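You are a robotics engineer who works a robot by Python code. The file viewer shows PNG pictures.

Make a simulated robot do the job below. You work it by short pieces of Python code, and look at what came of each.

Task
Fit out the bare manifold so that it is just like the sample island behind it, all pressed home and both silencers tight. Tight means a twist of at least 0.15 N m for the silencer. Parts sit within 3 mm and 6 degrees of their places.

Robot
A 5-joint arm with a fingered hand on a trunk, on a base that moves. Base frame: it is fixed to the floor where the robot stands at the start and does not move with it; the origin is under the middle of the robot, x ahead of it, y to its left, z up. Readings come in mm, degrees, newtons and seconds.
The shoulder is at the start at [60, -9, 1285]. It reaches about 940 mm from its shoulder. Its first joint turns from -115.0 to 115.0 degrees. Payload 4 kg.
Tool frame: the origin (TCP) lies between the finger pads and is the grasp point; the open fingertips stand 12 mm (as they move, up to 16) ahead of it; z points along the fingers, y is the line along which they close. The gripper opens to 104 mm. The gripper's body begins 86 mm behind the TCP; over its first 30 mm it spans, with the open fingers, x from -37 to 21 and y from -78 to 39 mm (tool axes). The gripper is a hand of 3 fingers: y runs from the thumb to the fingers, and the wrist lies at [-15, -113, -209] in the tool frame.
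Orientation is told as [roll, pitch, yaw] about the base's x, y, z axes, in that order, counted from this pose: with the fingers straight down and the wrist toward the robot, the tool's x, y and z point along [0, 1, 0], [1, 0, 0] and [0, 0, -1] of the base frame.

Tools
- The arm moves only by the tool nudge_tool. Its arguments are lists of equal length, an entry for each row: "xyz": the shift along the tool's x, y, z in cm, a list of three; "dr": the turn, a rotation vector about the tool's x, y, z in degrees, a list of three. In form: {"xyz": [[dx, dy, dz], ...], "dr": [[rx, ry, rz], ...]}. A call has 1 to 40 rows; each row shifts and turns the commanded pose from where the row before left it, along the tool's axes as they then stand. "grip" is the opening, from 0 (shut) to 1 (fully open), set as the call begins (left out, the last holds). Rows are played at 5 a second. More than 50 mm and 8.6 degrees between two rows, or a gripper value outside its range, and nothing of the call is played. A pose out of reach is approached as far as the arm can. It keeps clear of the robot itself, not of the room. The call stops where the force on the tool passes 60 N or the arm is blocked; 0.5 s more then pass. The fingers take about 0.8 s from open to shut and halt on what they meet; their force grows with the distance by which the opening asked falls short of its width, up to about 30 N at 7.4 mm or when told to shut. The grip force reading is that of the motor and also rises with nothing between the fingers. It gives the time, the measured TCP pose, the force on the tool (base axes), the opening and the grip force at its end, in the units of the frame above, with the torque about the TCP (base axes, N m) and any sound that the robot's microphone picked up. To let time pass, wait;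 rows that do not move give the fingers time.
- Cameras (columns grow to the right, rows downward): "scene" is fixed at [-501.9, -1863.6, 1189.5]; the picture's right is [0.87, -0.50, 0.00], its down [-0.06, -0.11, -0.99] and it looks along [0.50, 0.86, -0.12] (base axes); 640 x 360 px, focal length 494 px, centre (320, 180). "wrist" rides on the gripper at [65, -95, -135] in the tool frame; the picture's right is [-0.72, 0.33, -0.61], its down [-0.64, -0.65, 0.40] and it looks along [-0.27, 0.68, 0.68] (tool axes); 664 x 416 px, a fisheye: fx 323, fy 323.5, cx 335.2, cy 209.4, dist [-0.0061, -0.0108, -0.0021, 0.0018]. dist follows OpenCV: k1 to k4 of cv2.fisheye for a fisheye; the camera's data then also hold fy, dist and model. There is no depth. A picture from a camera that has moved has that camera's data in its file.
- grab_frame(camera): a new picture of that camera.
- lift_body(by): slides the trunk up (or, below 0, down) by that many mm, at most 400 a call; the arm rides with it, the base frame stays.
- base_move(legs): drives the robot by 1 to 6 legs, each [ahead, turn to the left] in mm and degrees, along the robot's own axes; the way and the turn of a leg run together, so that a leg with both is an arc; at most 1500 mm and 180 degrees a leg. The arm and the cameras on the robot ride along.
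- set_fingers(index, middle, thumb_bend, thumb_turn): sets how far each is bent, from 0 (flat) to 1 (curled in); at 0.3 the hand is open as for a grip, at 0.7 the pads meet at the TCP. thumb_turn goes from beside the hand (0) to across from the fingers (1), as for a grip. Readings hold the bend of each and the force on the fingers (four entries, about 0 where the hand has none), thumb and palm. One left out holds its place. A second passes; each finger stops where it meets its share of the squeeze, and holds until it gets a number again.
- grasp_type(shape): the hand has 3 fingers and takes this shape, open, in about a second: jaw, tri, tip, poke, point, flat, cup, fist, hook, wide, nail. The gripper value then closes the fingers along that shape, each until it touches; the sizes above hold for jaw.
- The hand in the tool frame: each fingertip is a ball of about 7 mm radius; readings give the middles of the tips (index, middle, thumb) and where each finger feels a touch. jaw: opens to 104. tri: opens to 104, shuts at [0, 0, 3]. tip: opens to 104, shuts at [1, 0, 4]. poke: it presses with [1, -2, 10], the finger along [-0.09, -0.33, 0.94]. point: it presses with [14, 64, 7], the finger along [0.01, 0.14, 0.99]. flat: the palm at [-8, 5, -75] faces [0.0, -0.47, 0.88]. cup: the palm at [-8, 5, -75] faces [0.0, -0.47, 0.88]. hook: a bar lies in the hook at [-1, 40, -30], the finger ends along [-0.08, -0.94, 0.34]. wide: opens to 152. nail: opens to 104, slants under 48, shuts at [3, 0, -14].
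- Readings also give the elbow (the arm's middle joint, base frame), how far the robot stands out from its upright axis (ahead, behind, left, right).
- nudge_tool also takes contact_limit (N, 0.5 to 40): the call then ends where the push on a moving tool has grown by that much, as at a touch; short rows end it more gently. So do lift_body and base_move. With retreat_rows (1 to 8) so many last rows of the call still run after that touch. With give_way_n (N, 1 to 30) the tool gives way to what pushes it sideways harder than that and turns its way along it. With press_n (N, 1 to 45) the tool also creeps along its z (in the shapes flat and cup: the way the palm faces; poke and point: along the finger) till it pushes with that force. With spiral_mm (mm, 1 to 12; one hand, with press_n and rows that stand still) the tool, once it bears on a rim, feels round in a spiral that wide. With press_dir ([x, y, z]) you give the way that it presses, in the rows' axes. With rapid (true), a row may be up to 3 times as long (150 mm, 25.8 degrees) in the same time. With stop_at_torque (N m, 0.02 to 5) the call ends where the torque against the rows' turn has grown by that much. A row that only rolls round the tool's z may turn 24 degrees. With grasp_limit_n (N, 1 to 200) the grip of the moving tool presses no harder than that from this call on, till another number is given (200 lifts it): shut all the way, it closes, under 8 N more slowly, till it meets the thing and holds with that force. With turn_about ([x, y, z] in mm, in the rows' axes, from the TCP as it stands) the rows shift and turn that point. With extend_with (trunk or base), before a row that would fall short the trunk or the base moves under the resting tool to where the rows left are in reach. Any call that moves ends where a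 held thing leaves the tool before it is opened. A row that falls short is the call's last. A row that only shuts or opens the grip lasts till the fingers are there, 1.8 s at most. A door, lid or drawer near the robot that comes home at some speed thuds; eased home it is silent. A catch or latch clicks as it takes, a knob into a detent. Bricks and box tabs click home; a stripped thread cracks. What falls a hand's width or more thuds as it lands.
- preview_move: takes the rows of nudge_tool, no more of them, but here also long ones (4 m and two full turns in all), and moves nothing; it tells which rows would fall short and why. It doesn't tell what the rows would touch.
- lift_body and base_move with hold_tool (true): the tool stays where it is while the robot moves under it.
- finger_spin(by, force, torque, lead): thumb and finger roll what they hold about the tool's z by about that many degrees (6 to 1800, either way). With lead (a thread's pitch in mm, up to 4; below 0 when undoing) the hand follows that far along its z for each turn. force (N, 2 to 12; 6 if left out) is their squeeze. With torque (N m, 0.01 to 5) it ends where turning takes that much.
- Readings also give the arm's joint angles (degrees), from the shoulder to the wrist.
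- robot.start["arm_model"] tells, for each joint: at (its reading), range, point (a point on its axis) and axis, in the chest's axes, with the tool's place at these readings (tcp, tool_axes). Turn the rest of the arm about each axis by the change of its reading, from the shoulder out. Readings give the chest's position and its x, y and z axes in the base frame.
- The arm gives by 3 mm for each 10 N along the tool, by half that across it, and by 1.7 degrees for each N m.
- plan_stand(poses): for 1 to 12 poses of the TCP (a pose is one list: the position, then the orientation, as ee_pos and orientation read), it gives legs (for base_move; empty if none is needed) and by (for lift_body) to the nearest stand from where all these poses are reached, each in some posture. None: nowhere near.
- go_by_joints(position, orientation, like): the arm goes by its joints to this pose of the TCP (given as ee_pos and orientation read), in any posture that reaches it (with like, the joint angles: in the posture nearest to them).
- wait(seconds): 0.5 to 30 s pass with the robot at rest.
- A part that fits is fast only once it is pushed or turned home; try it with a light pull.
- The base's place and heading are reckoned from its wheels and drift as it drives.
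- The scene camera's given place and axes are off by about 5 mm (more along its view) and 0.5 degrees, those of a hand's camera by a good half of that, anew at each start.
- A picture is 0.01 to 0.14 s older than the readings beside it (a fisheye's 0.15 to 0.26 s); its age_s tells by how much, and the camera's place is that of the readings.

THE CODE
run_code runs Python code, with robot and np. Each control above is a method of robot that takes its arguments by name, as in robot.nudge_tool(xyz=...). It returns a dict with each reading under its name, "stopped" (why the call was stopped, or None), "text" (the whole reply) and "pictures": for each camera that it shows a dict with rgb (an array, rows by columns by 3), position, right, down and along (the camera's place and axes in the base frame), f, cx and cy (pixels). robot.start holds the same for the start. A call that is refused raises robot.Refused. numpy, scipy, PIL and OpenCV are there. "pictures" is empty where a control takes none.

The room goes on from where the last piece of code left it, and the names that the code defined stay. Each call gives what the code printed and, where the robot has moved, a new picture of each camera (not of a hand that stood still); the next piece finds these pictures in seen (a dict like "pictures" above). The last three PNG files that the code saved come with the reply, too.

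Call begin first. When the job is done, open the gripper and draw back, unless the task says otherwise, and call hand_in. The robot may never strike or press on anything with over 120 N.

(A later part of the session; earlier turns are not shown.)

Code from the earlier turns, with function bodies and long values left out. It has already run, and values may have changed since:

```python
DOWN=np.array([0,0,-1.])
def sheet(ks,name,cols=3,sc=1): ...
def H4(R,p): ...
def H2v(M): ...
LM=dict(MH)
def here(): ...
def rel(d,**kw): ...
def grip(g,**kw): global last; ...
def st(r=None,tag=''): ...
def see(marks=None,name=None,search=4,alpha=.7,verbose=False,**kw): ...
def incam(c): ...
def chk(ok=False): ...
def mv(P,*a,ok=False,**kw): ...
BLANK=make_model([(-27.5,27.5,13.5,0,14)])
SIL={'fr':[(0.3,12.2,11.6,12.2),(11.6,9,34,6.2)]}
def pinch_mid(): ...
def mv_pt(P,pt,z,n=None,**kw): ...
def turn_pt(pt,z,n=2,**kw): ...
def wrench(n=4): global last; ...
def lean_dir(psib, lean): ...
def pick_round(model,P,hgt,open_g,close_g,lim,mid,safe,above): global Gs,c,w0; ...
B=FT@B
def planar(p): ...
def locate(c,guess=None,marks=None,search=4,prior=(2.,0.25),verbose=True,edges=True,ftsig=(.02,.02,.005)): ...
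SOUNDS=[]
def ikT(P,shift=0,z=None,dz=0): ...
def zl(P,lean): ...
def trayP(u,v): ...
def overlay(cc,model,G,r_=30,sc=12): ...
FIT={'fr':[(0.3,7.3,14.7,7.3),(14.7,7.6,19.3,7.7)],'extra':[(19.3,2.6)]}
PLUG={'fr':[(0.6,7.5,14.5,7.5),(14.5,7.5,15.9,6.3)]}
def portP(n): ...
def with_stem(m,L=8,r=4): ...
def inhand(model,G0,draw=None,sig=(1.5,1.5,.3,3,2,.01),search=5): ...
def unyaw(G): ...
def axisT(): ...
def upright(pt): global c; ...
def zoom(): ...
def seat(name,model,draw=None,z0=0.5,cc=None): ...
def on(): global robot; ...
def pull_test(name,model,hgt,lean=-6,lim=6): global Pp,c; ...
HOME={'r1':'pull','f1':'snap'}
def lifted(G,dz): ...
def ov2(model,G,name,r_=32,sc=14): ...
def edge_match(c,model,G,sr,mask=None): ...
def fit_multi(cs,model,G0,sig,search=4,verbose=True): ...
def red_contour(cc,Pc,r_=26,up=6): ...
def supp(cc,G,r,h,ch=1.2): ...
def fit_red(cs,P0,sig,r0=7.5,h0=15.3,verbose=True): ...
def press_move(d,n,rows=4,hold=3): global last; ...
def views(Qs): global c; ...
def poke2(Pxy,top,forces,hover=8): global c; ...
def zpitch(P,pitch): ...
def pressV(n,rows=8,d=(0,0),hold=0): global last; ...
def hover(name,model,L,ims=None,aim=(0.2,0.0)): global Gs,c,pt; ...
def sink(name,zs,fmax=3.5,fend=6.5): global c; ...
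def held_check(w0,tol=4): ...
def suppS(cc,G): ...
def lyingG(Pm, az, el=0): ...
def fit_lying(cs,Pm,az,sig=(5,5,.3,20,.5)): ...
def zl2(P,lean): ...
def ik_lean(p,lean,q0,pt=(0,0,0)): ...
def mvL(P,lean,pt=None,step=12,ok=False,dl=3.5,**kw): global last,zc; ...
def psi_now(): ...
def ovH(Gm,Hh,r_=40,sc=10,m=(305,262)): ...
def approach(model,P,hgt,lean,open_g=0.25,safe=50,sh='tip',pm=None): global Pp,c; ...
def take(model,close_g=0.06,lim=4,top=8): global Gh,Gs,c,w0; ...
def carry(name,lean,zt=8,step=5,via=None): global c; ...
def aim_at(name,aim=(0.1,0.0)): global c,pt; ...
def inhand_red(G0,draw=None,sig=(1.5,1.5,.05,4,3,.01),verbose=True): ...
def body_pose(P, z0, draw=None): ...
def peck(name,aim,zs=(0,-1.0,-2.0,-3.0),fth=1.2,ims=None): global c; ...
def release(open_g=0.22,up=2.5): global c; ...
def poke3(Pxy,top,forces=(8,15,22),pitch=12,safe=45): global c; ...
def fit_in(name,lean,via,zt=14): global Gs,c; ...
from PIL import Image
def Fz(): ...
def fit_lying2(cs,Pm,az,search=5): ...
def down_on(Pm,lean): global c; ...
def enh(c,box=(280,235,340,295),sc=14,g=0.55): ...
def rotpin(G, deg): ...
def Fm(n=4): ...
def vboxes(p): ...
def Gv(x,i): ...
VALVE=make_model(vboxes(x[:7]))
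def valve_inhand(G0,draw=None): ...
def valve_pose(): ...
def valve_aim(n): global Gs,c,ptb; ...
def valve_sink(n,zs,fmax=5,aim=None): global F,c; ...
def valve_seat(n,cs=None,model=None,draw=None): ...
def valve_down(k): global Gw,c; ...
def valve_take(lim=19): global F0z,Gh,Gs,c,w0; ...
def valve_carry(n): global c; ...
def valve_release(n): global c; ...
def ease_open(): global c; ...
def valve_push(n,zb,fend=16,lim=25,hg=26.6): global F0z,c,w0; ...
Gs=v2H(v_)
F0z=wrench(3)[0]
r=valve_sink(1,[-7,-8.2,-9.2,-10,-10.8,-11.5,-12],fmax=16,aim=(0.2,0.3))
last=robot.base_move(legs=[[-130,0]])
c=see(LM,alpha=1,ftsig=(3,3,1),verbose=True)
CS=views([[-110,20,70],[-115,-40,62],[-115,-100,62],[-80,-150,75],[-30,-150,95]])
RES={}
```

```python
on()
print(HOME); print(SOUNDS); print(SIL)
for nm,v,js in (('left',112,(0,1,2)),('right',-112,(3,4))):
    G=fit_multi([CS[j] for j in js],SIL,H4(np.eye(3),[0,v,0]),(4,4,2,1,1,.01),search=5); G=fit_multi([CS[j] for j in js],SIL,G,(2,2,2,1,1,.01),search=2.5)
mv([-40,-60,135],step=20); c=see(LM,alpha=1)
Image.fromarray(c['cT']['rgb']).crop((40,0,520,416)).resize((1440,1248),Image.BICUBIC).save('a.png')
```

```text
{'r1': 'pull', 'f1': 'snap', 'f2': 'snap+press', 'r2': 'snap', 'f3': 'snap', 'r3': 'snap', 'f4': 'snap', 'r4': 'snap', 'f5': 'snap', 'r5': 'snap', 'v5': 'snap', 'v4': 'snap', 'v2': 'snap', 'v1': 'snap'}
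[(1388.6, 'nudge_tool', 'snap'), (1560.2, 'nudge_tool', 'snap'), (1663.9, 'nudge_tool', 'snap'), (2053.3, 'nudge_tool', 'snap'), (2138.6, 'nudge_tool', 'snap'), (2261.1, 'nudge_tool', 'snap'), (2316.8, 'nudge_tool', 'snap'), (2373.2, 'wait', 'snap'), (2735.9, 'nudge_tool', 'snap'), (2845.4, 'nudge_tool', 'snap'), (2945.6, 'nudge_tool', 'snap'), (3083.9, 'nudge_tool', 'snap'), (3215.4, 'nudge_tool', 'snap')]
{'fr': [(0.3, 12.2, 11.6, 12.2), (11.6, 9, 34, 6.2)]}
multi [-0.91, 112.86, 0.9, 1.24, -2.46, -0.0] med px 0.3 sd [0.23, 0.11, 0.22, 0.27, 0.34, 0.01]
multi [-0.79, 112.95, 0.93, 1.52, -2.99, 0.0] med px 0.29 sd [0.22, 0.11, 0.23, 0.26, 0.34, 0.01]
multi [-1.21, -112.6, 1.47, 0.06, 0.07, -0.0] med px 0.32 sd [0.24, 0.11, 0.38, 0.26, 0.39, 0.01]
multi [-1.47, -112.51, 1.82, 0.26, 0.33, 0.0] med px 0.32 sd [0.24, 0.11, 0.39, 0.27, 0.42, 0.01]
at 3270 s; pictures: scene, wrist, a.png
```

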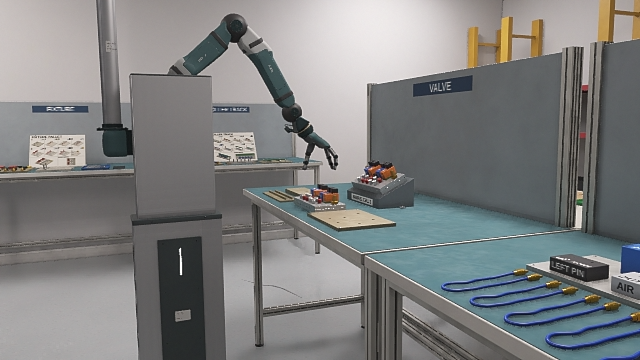

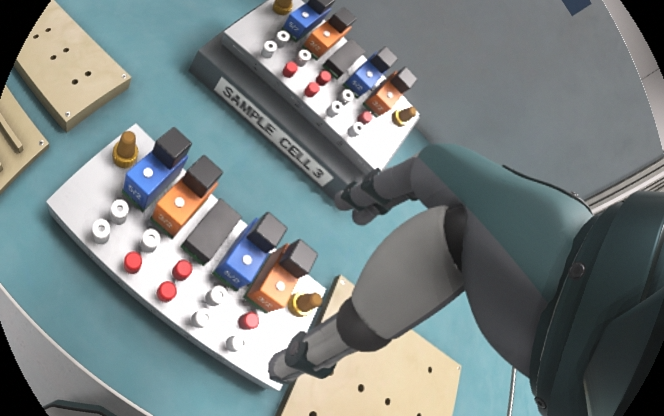

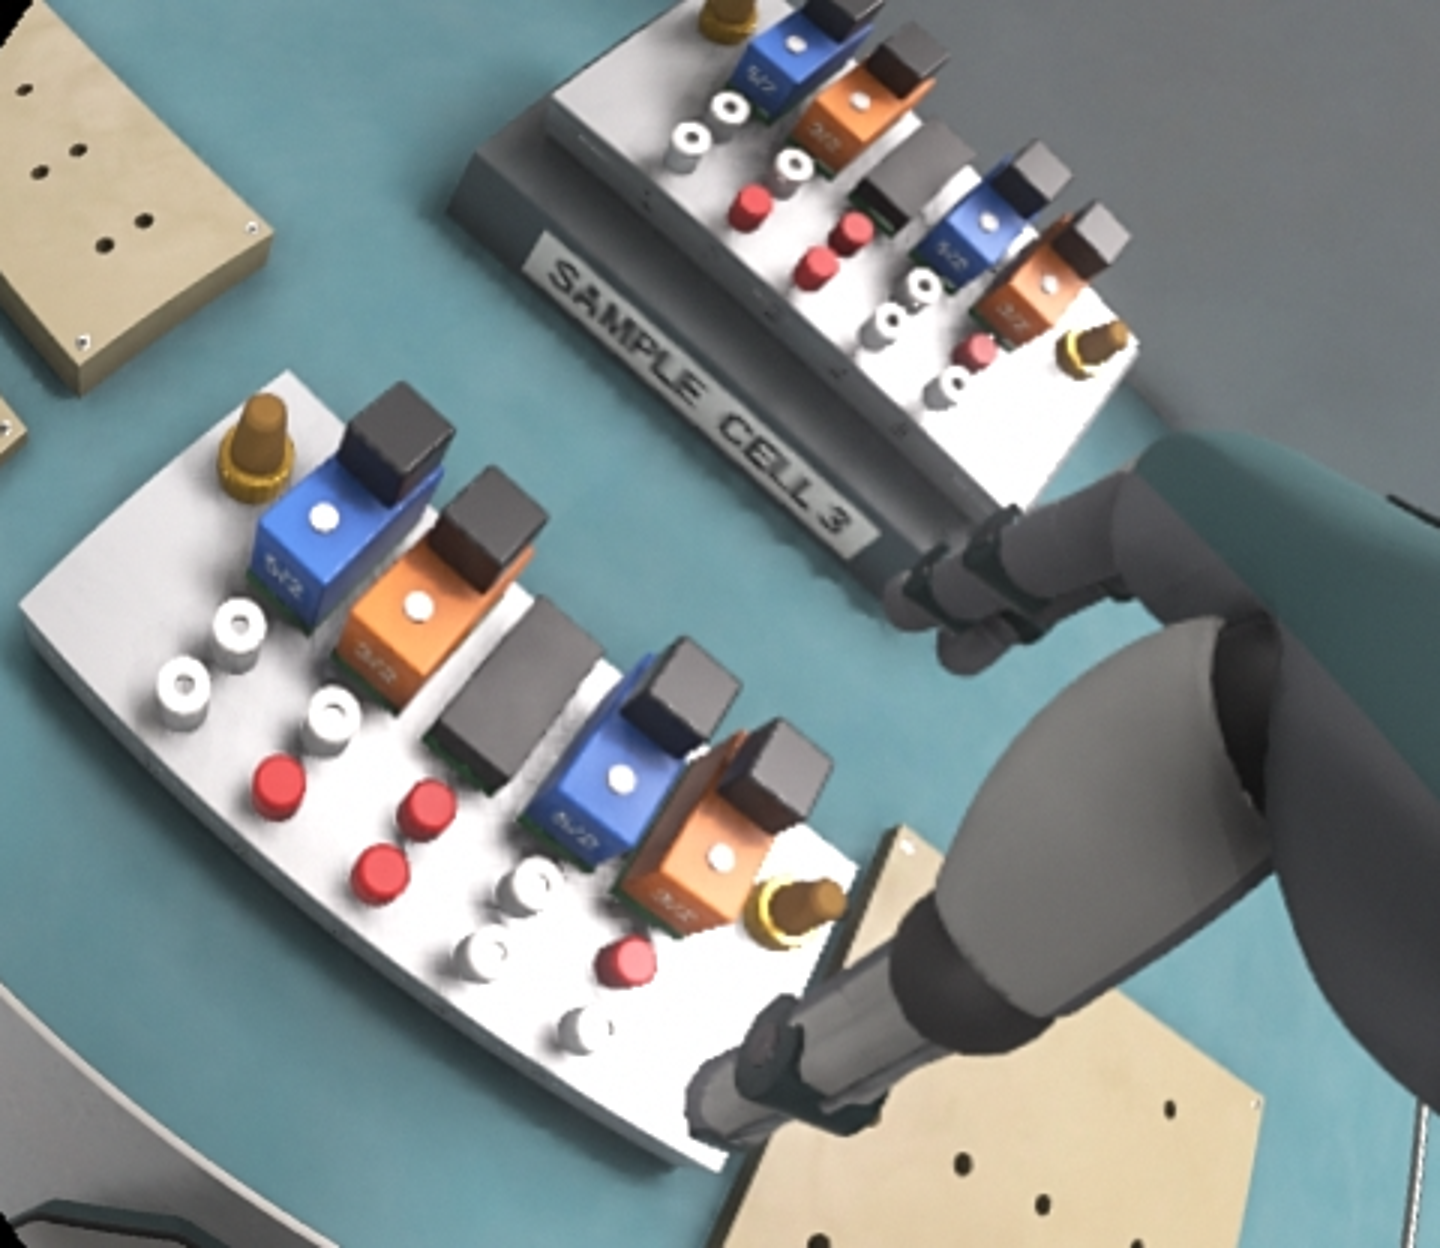

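```python
ims=[]
for nm,v,js in (('left',112.7,(0,1,2)),('right',-112.6,(3,4))):
    G=fit_multi([CS[j] for j in js],SIL,H4(np.eye(3),[0,v,0]),(.05,.3,2,.05,.05,.01),search=3)
    for j in js[:2]: ims.append(overlay(CS[j],SIL,H4(np.eye(3),[0,v,0]),r_=36,sc=9))
sheet(ims,'a.png',2)
```

```text
multi [-0.03, 113.13, -0.63, 0.01, -0.02, -0.0] med px 0.39 sd [0.05, 0.06, 0.08, 0.05, 0.05, 0.01]
multi [-0.03, -112.99, -0.28, 0.0, -0.01, -0.0] med px 0.34 sd [0.05, 0.05, 0.13, 0.05, 0.05, 0.01]
at 3270 s; pictures: a.png
```

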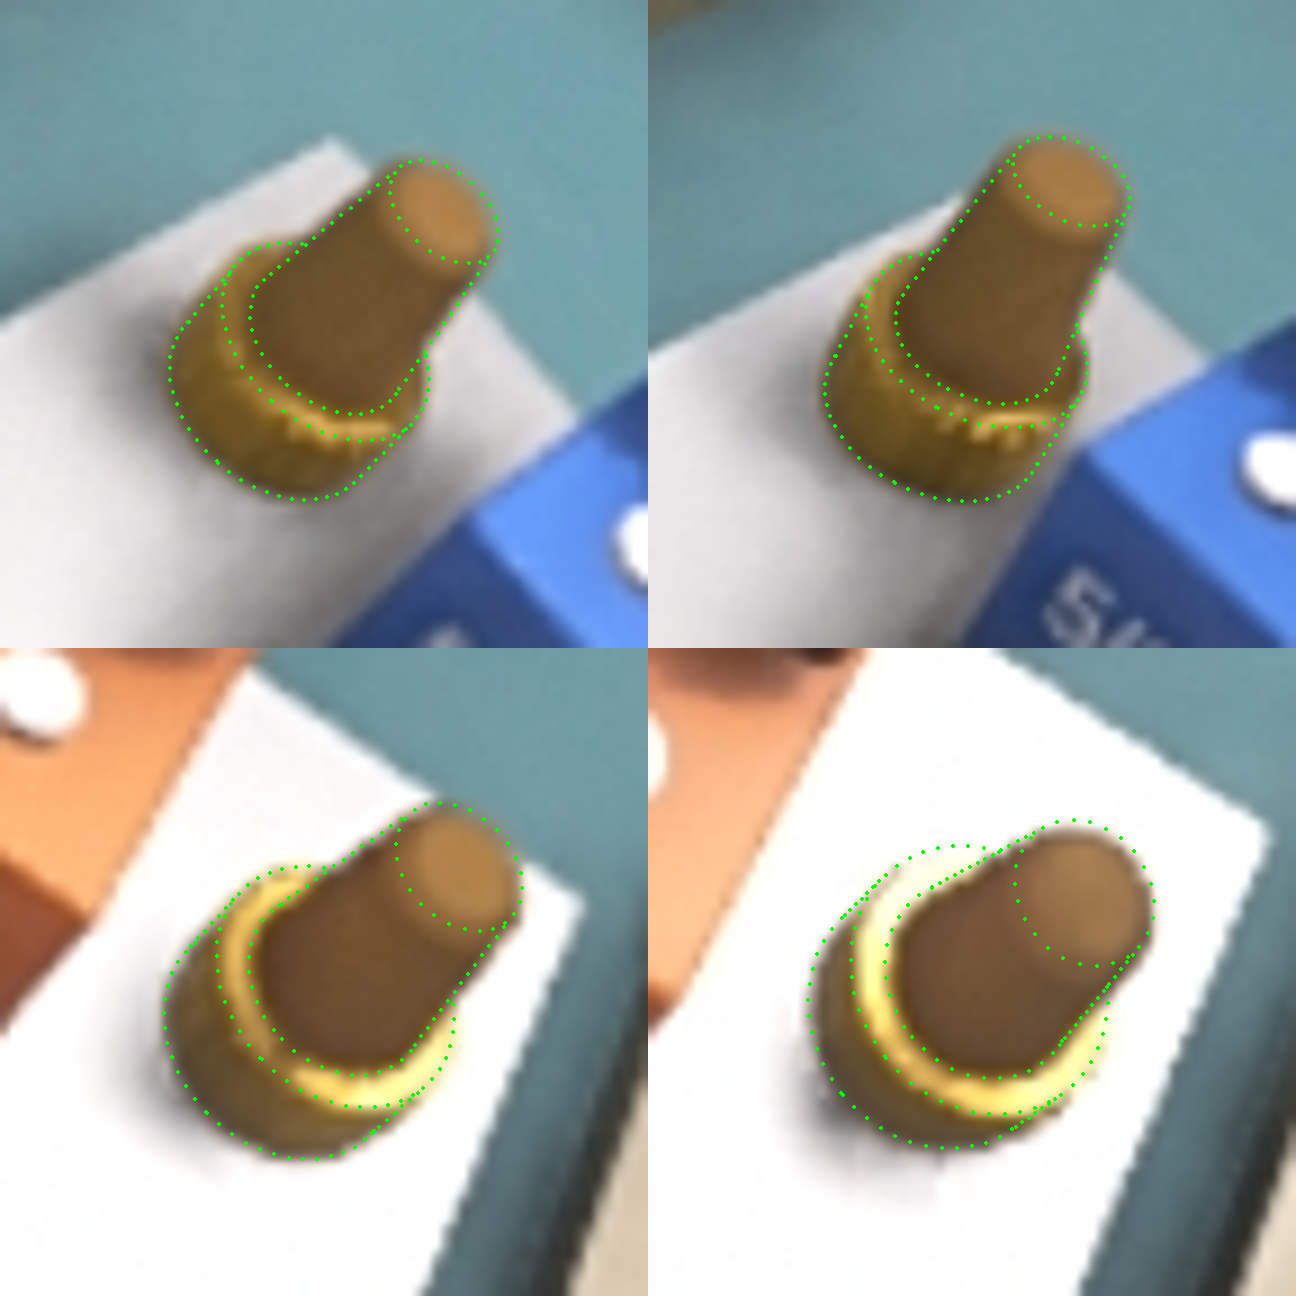

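```python
on()
mv([-130,-60,190],step=20); last=robot.wait(seconds=3); st(); c=see(LM,alpha=1,ftsig=(3,3,1),verbose=True)
print({n:H2v(valve_seat(n))[2].round(1) for n in (1,2,4,5)})
Image.fromarray(c['cT']['rgb']).crop((100,0,500,330)).resize((1400,1155),Image.BICUBIC).save('a.png')
```

```text
pos [-129.7  -59.5  192.6] ori [-0.3  0.4  0.3] F [-0.1  0.1 -0.1] w 97.2 gf 0.0 ff [0.0, 0.1, 0.0, 0.0, 0.0, 0.0]  
loc n 0 edges ['mB', 'mF', 'mL', 'mR', 'gB', 'gF', 'gR', 'vF', 'vR', 'tL', 'tF'] med 0.03 pos [-128.71  -59.75  191.87] ori [-0.29  0.53  0.36] corr [ 0.99 -0.25 -0.76  0.01  0.13  0.09 -0.22  0.12 -0.01] sd [0.47 0.6  0.32]
multi [0.01, 73.65, 5.5, -0.54, -0.01, 0.38] med px 0.24 sd [0.28, 0.14, 0.49, 0.27, 0.48, 0.23]
multi [-0.14, 36.78, 6.18, 0.02, -0.91, -0.12] med px 0.28 sd [0.28, 0.12, 0.53, 0.26, 0.5, 0.23]
multi [0.03, -36.64, 5.8, 0.29, -0.47, -0.09] med px 0.26 sd [0.28, 0.13, 0.53, 0.26, 0.53, 0.23]
multi [0.26, -73.43, 5.75, 0.5, -0.74, -0.05] med px 0.26 sd [0.27, 0.18, 0.51, 0.35, 0.5, 0.27]
{1: np.float64(5.5), 2: np.float64(6.2), 4: np.float64(5.8), 5: np.float64(5.8)}
at 3277 s; pictures: scene, wrist, a.png
```

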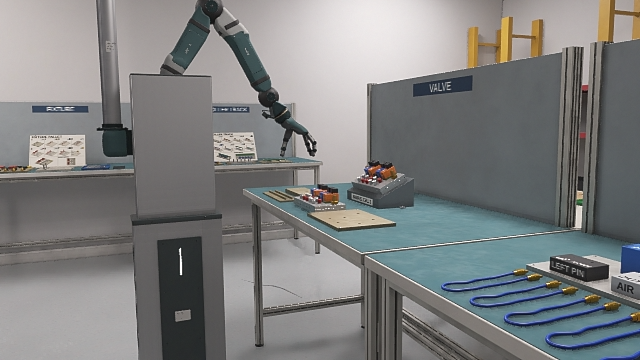

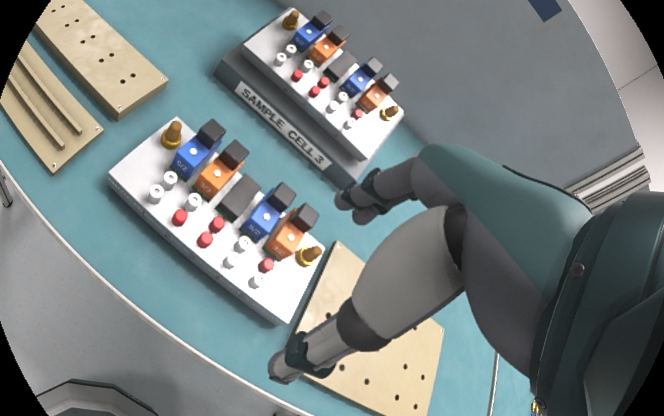

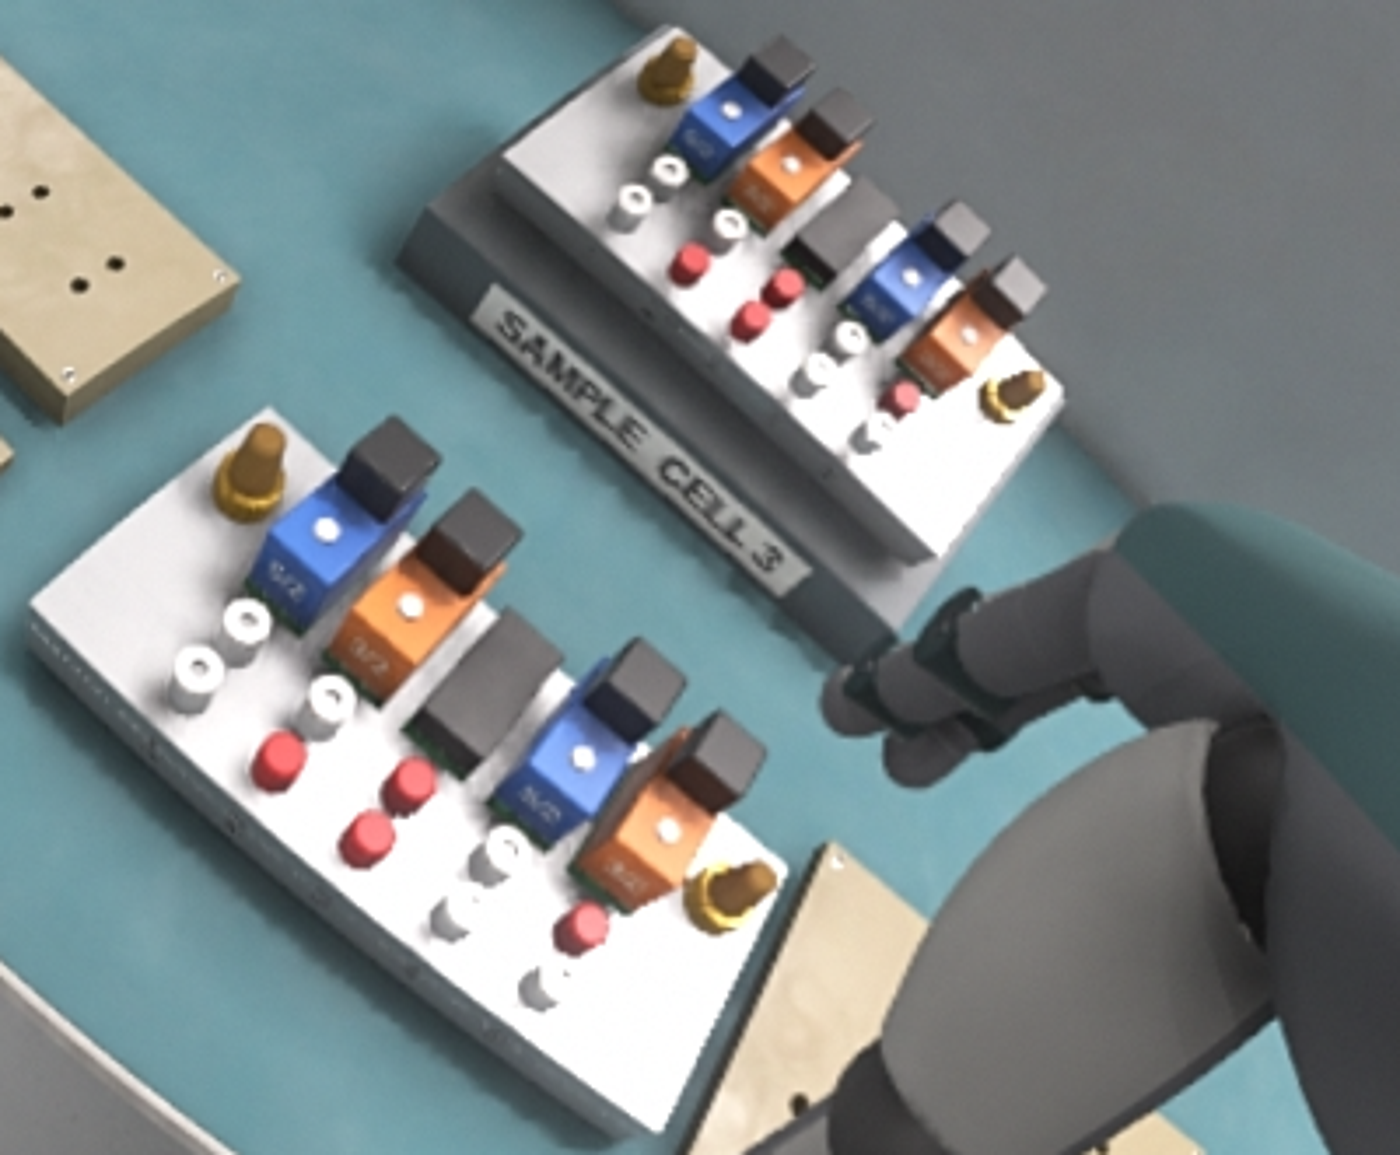

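Request:
hand_in()

```text
Handed in.
```

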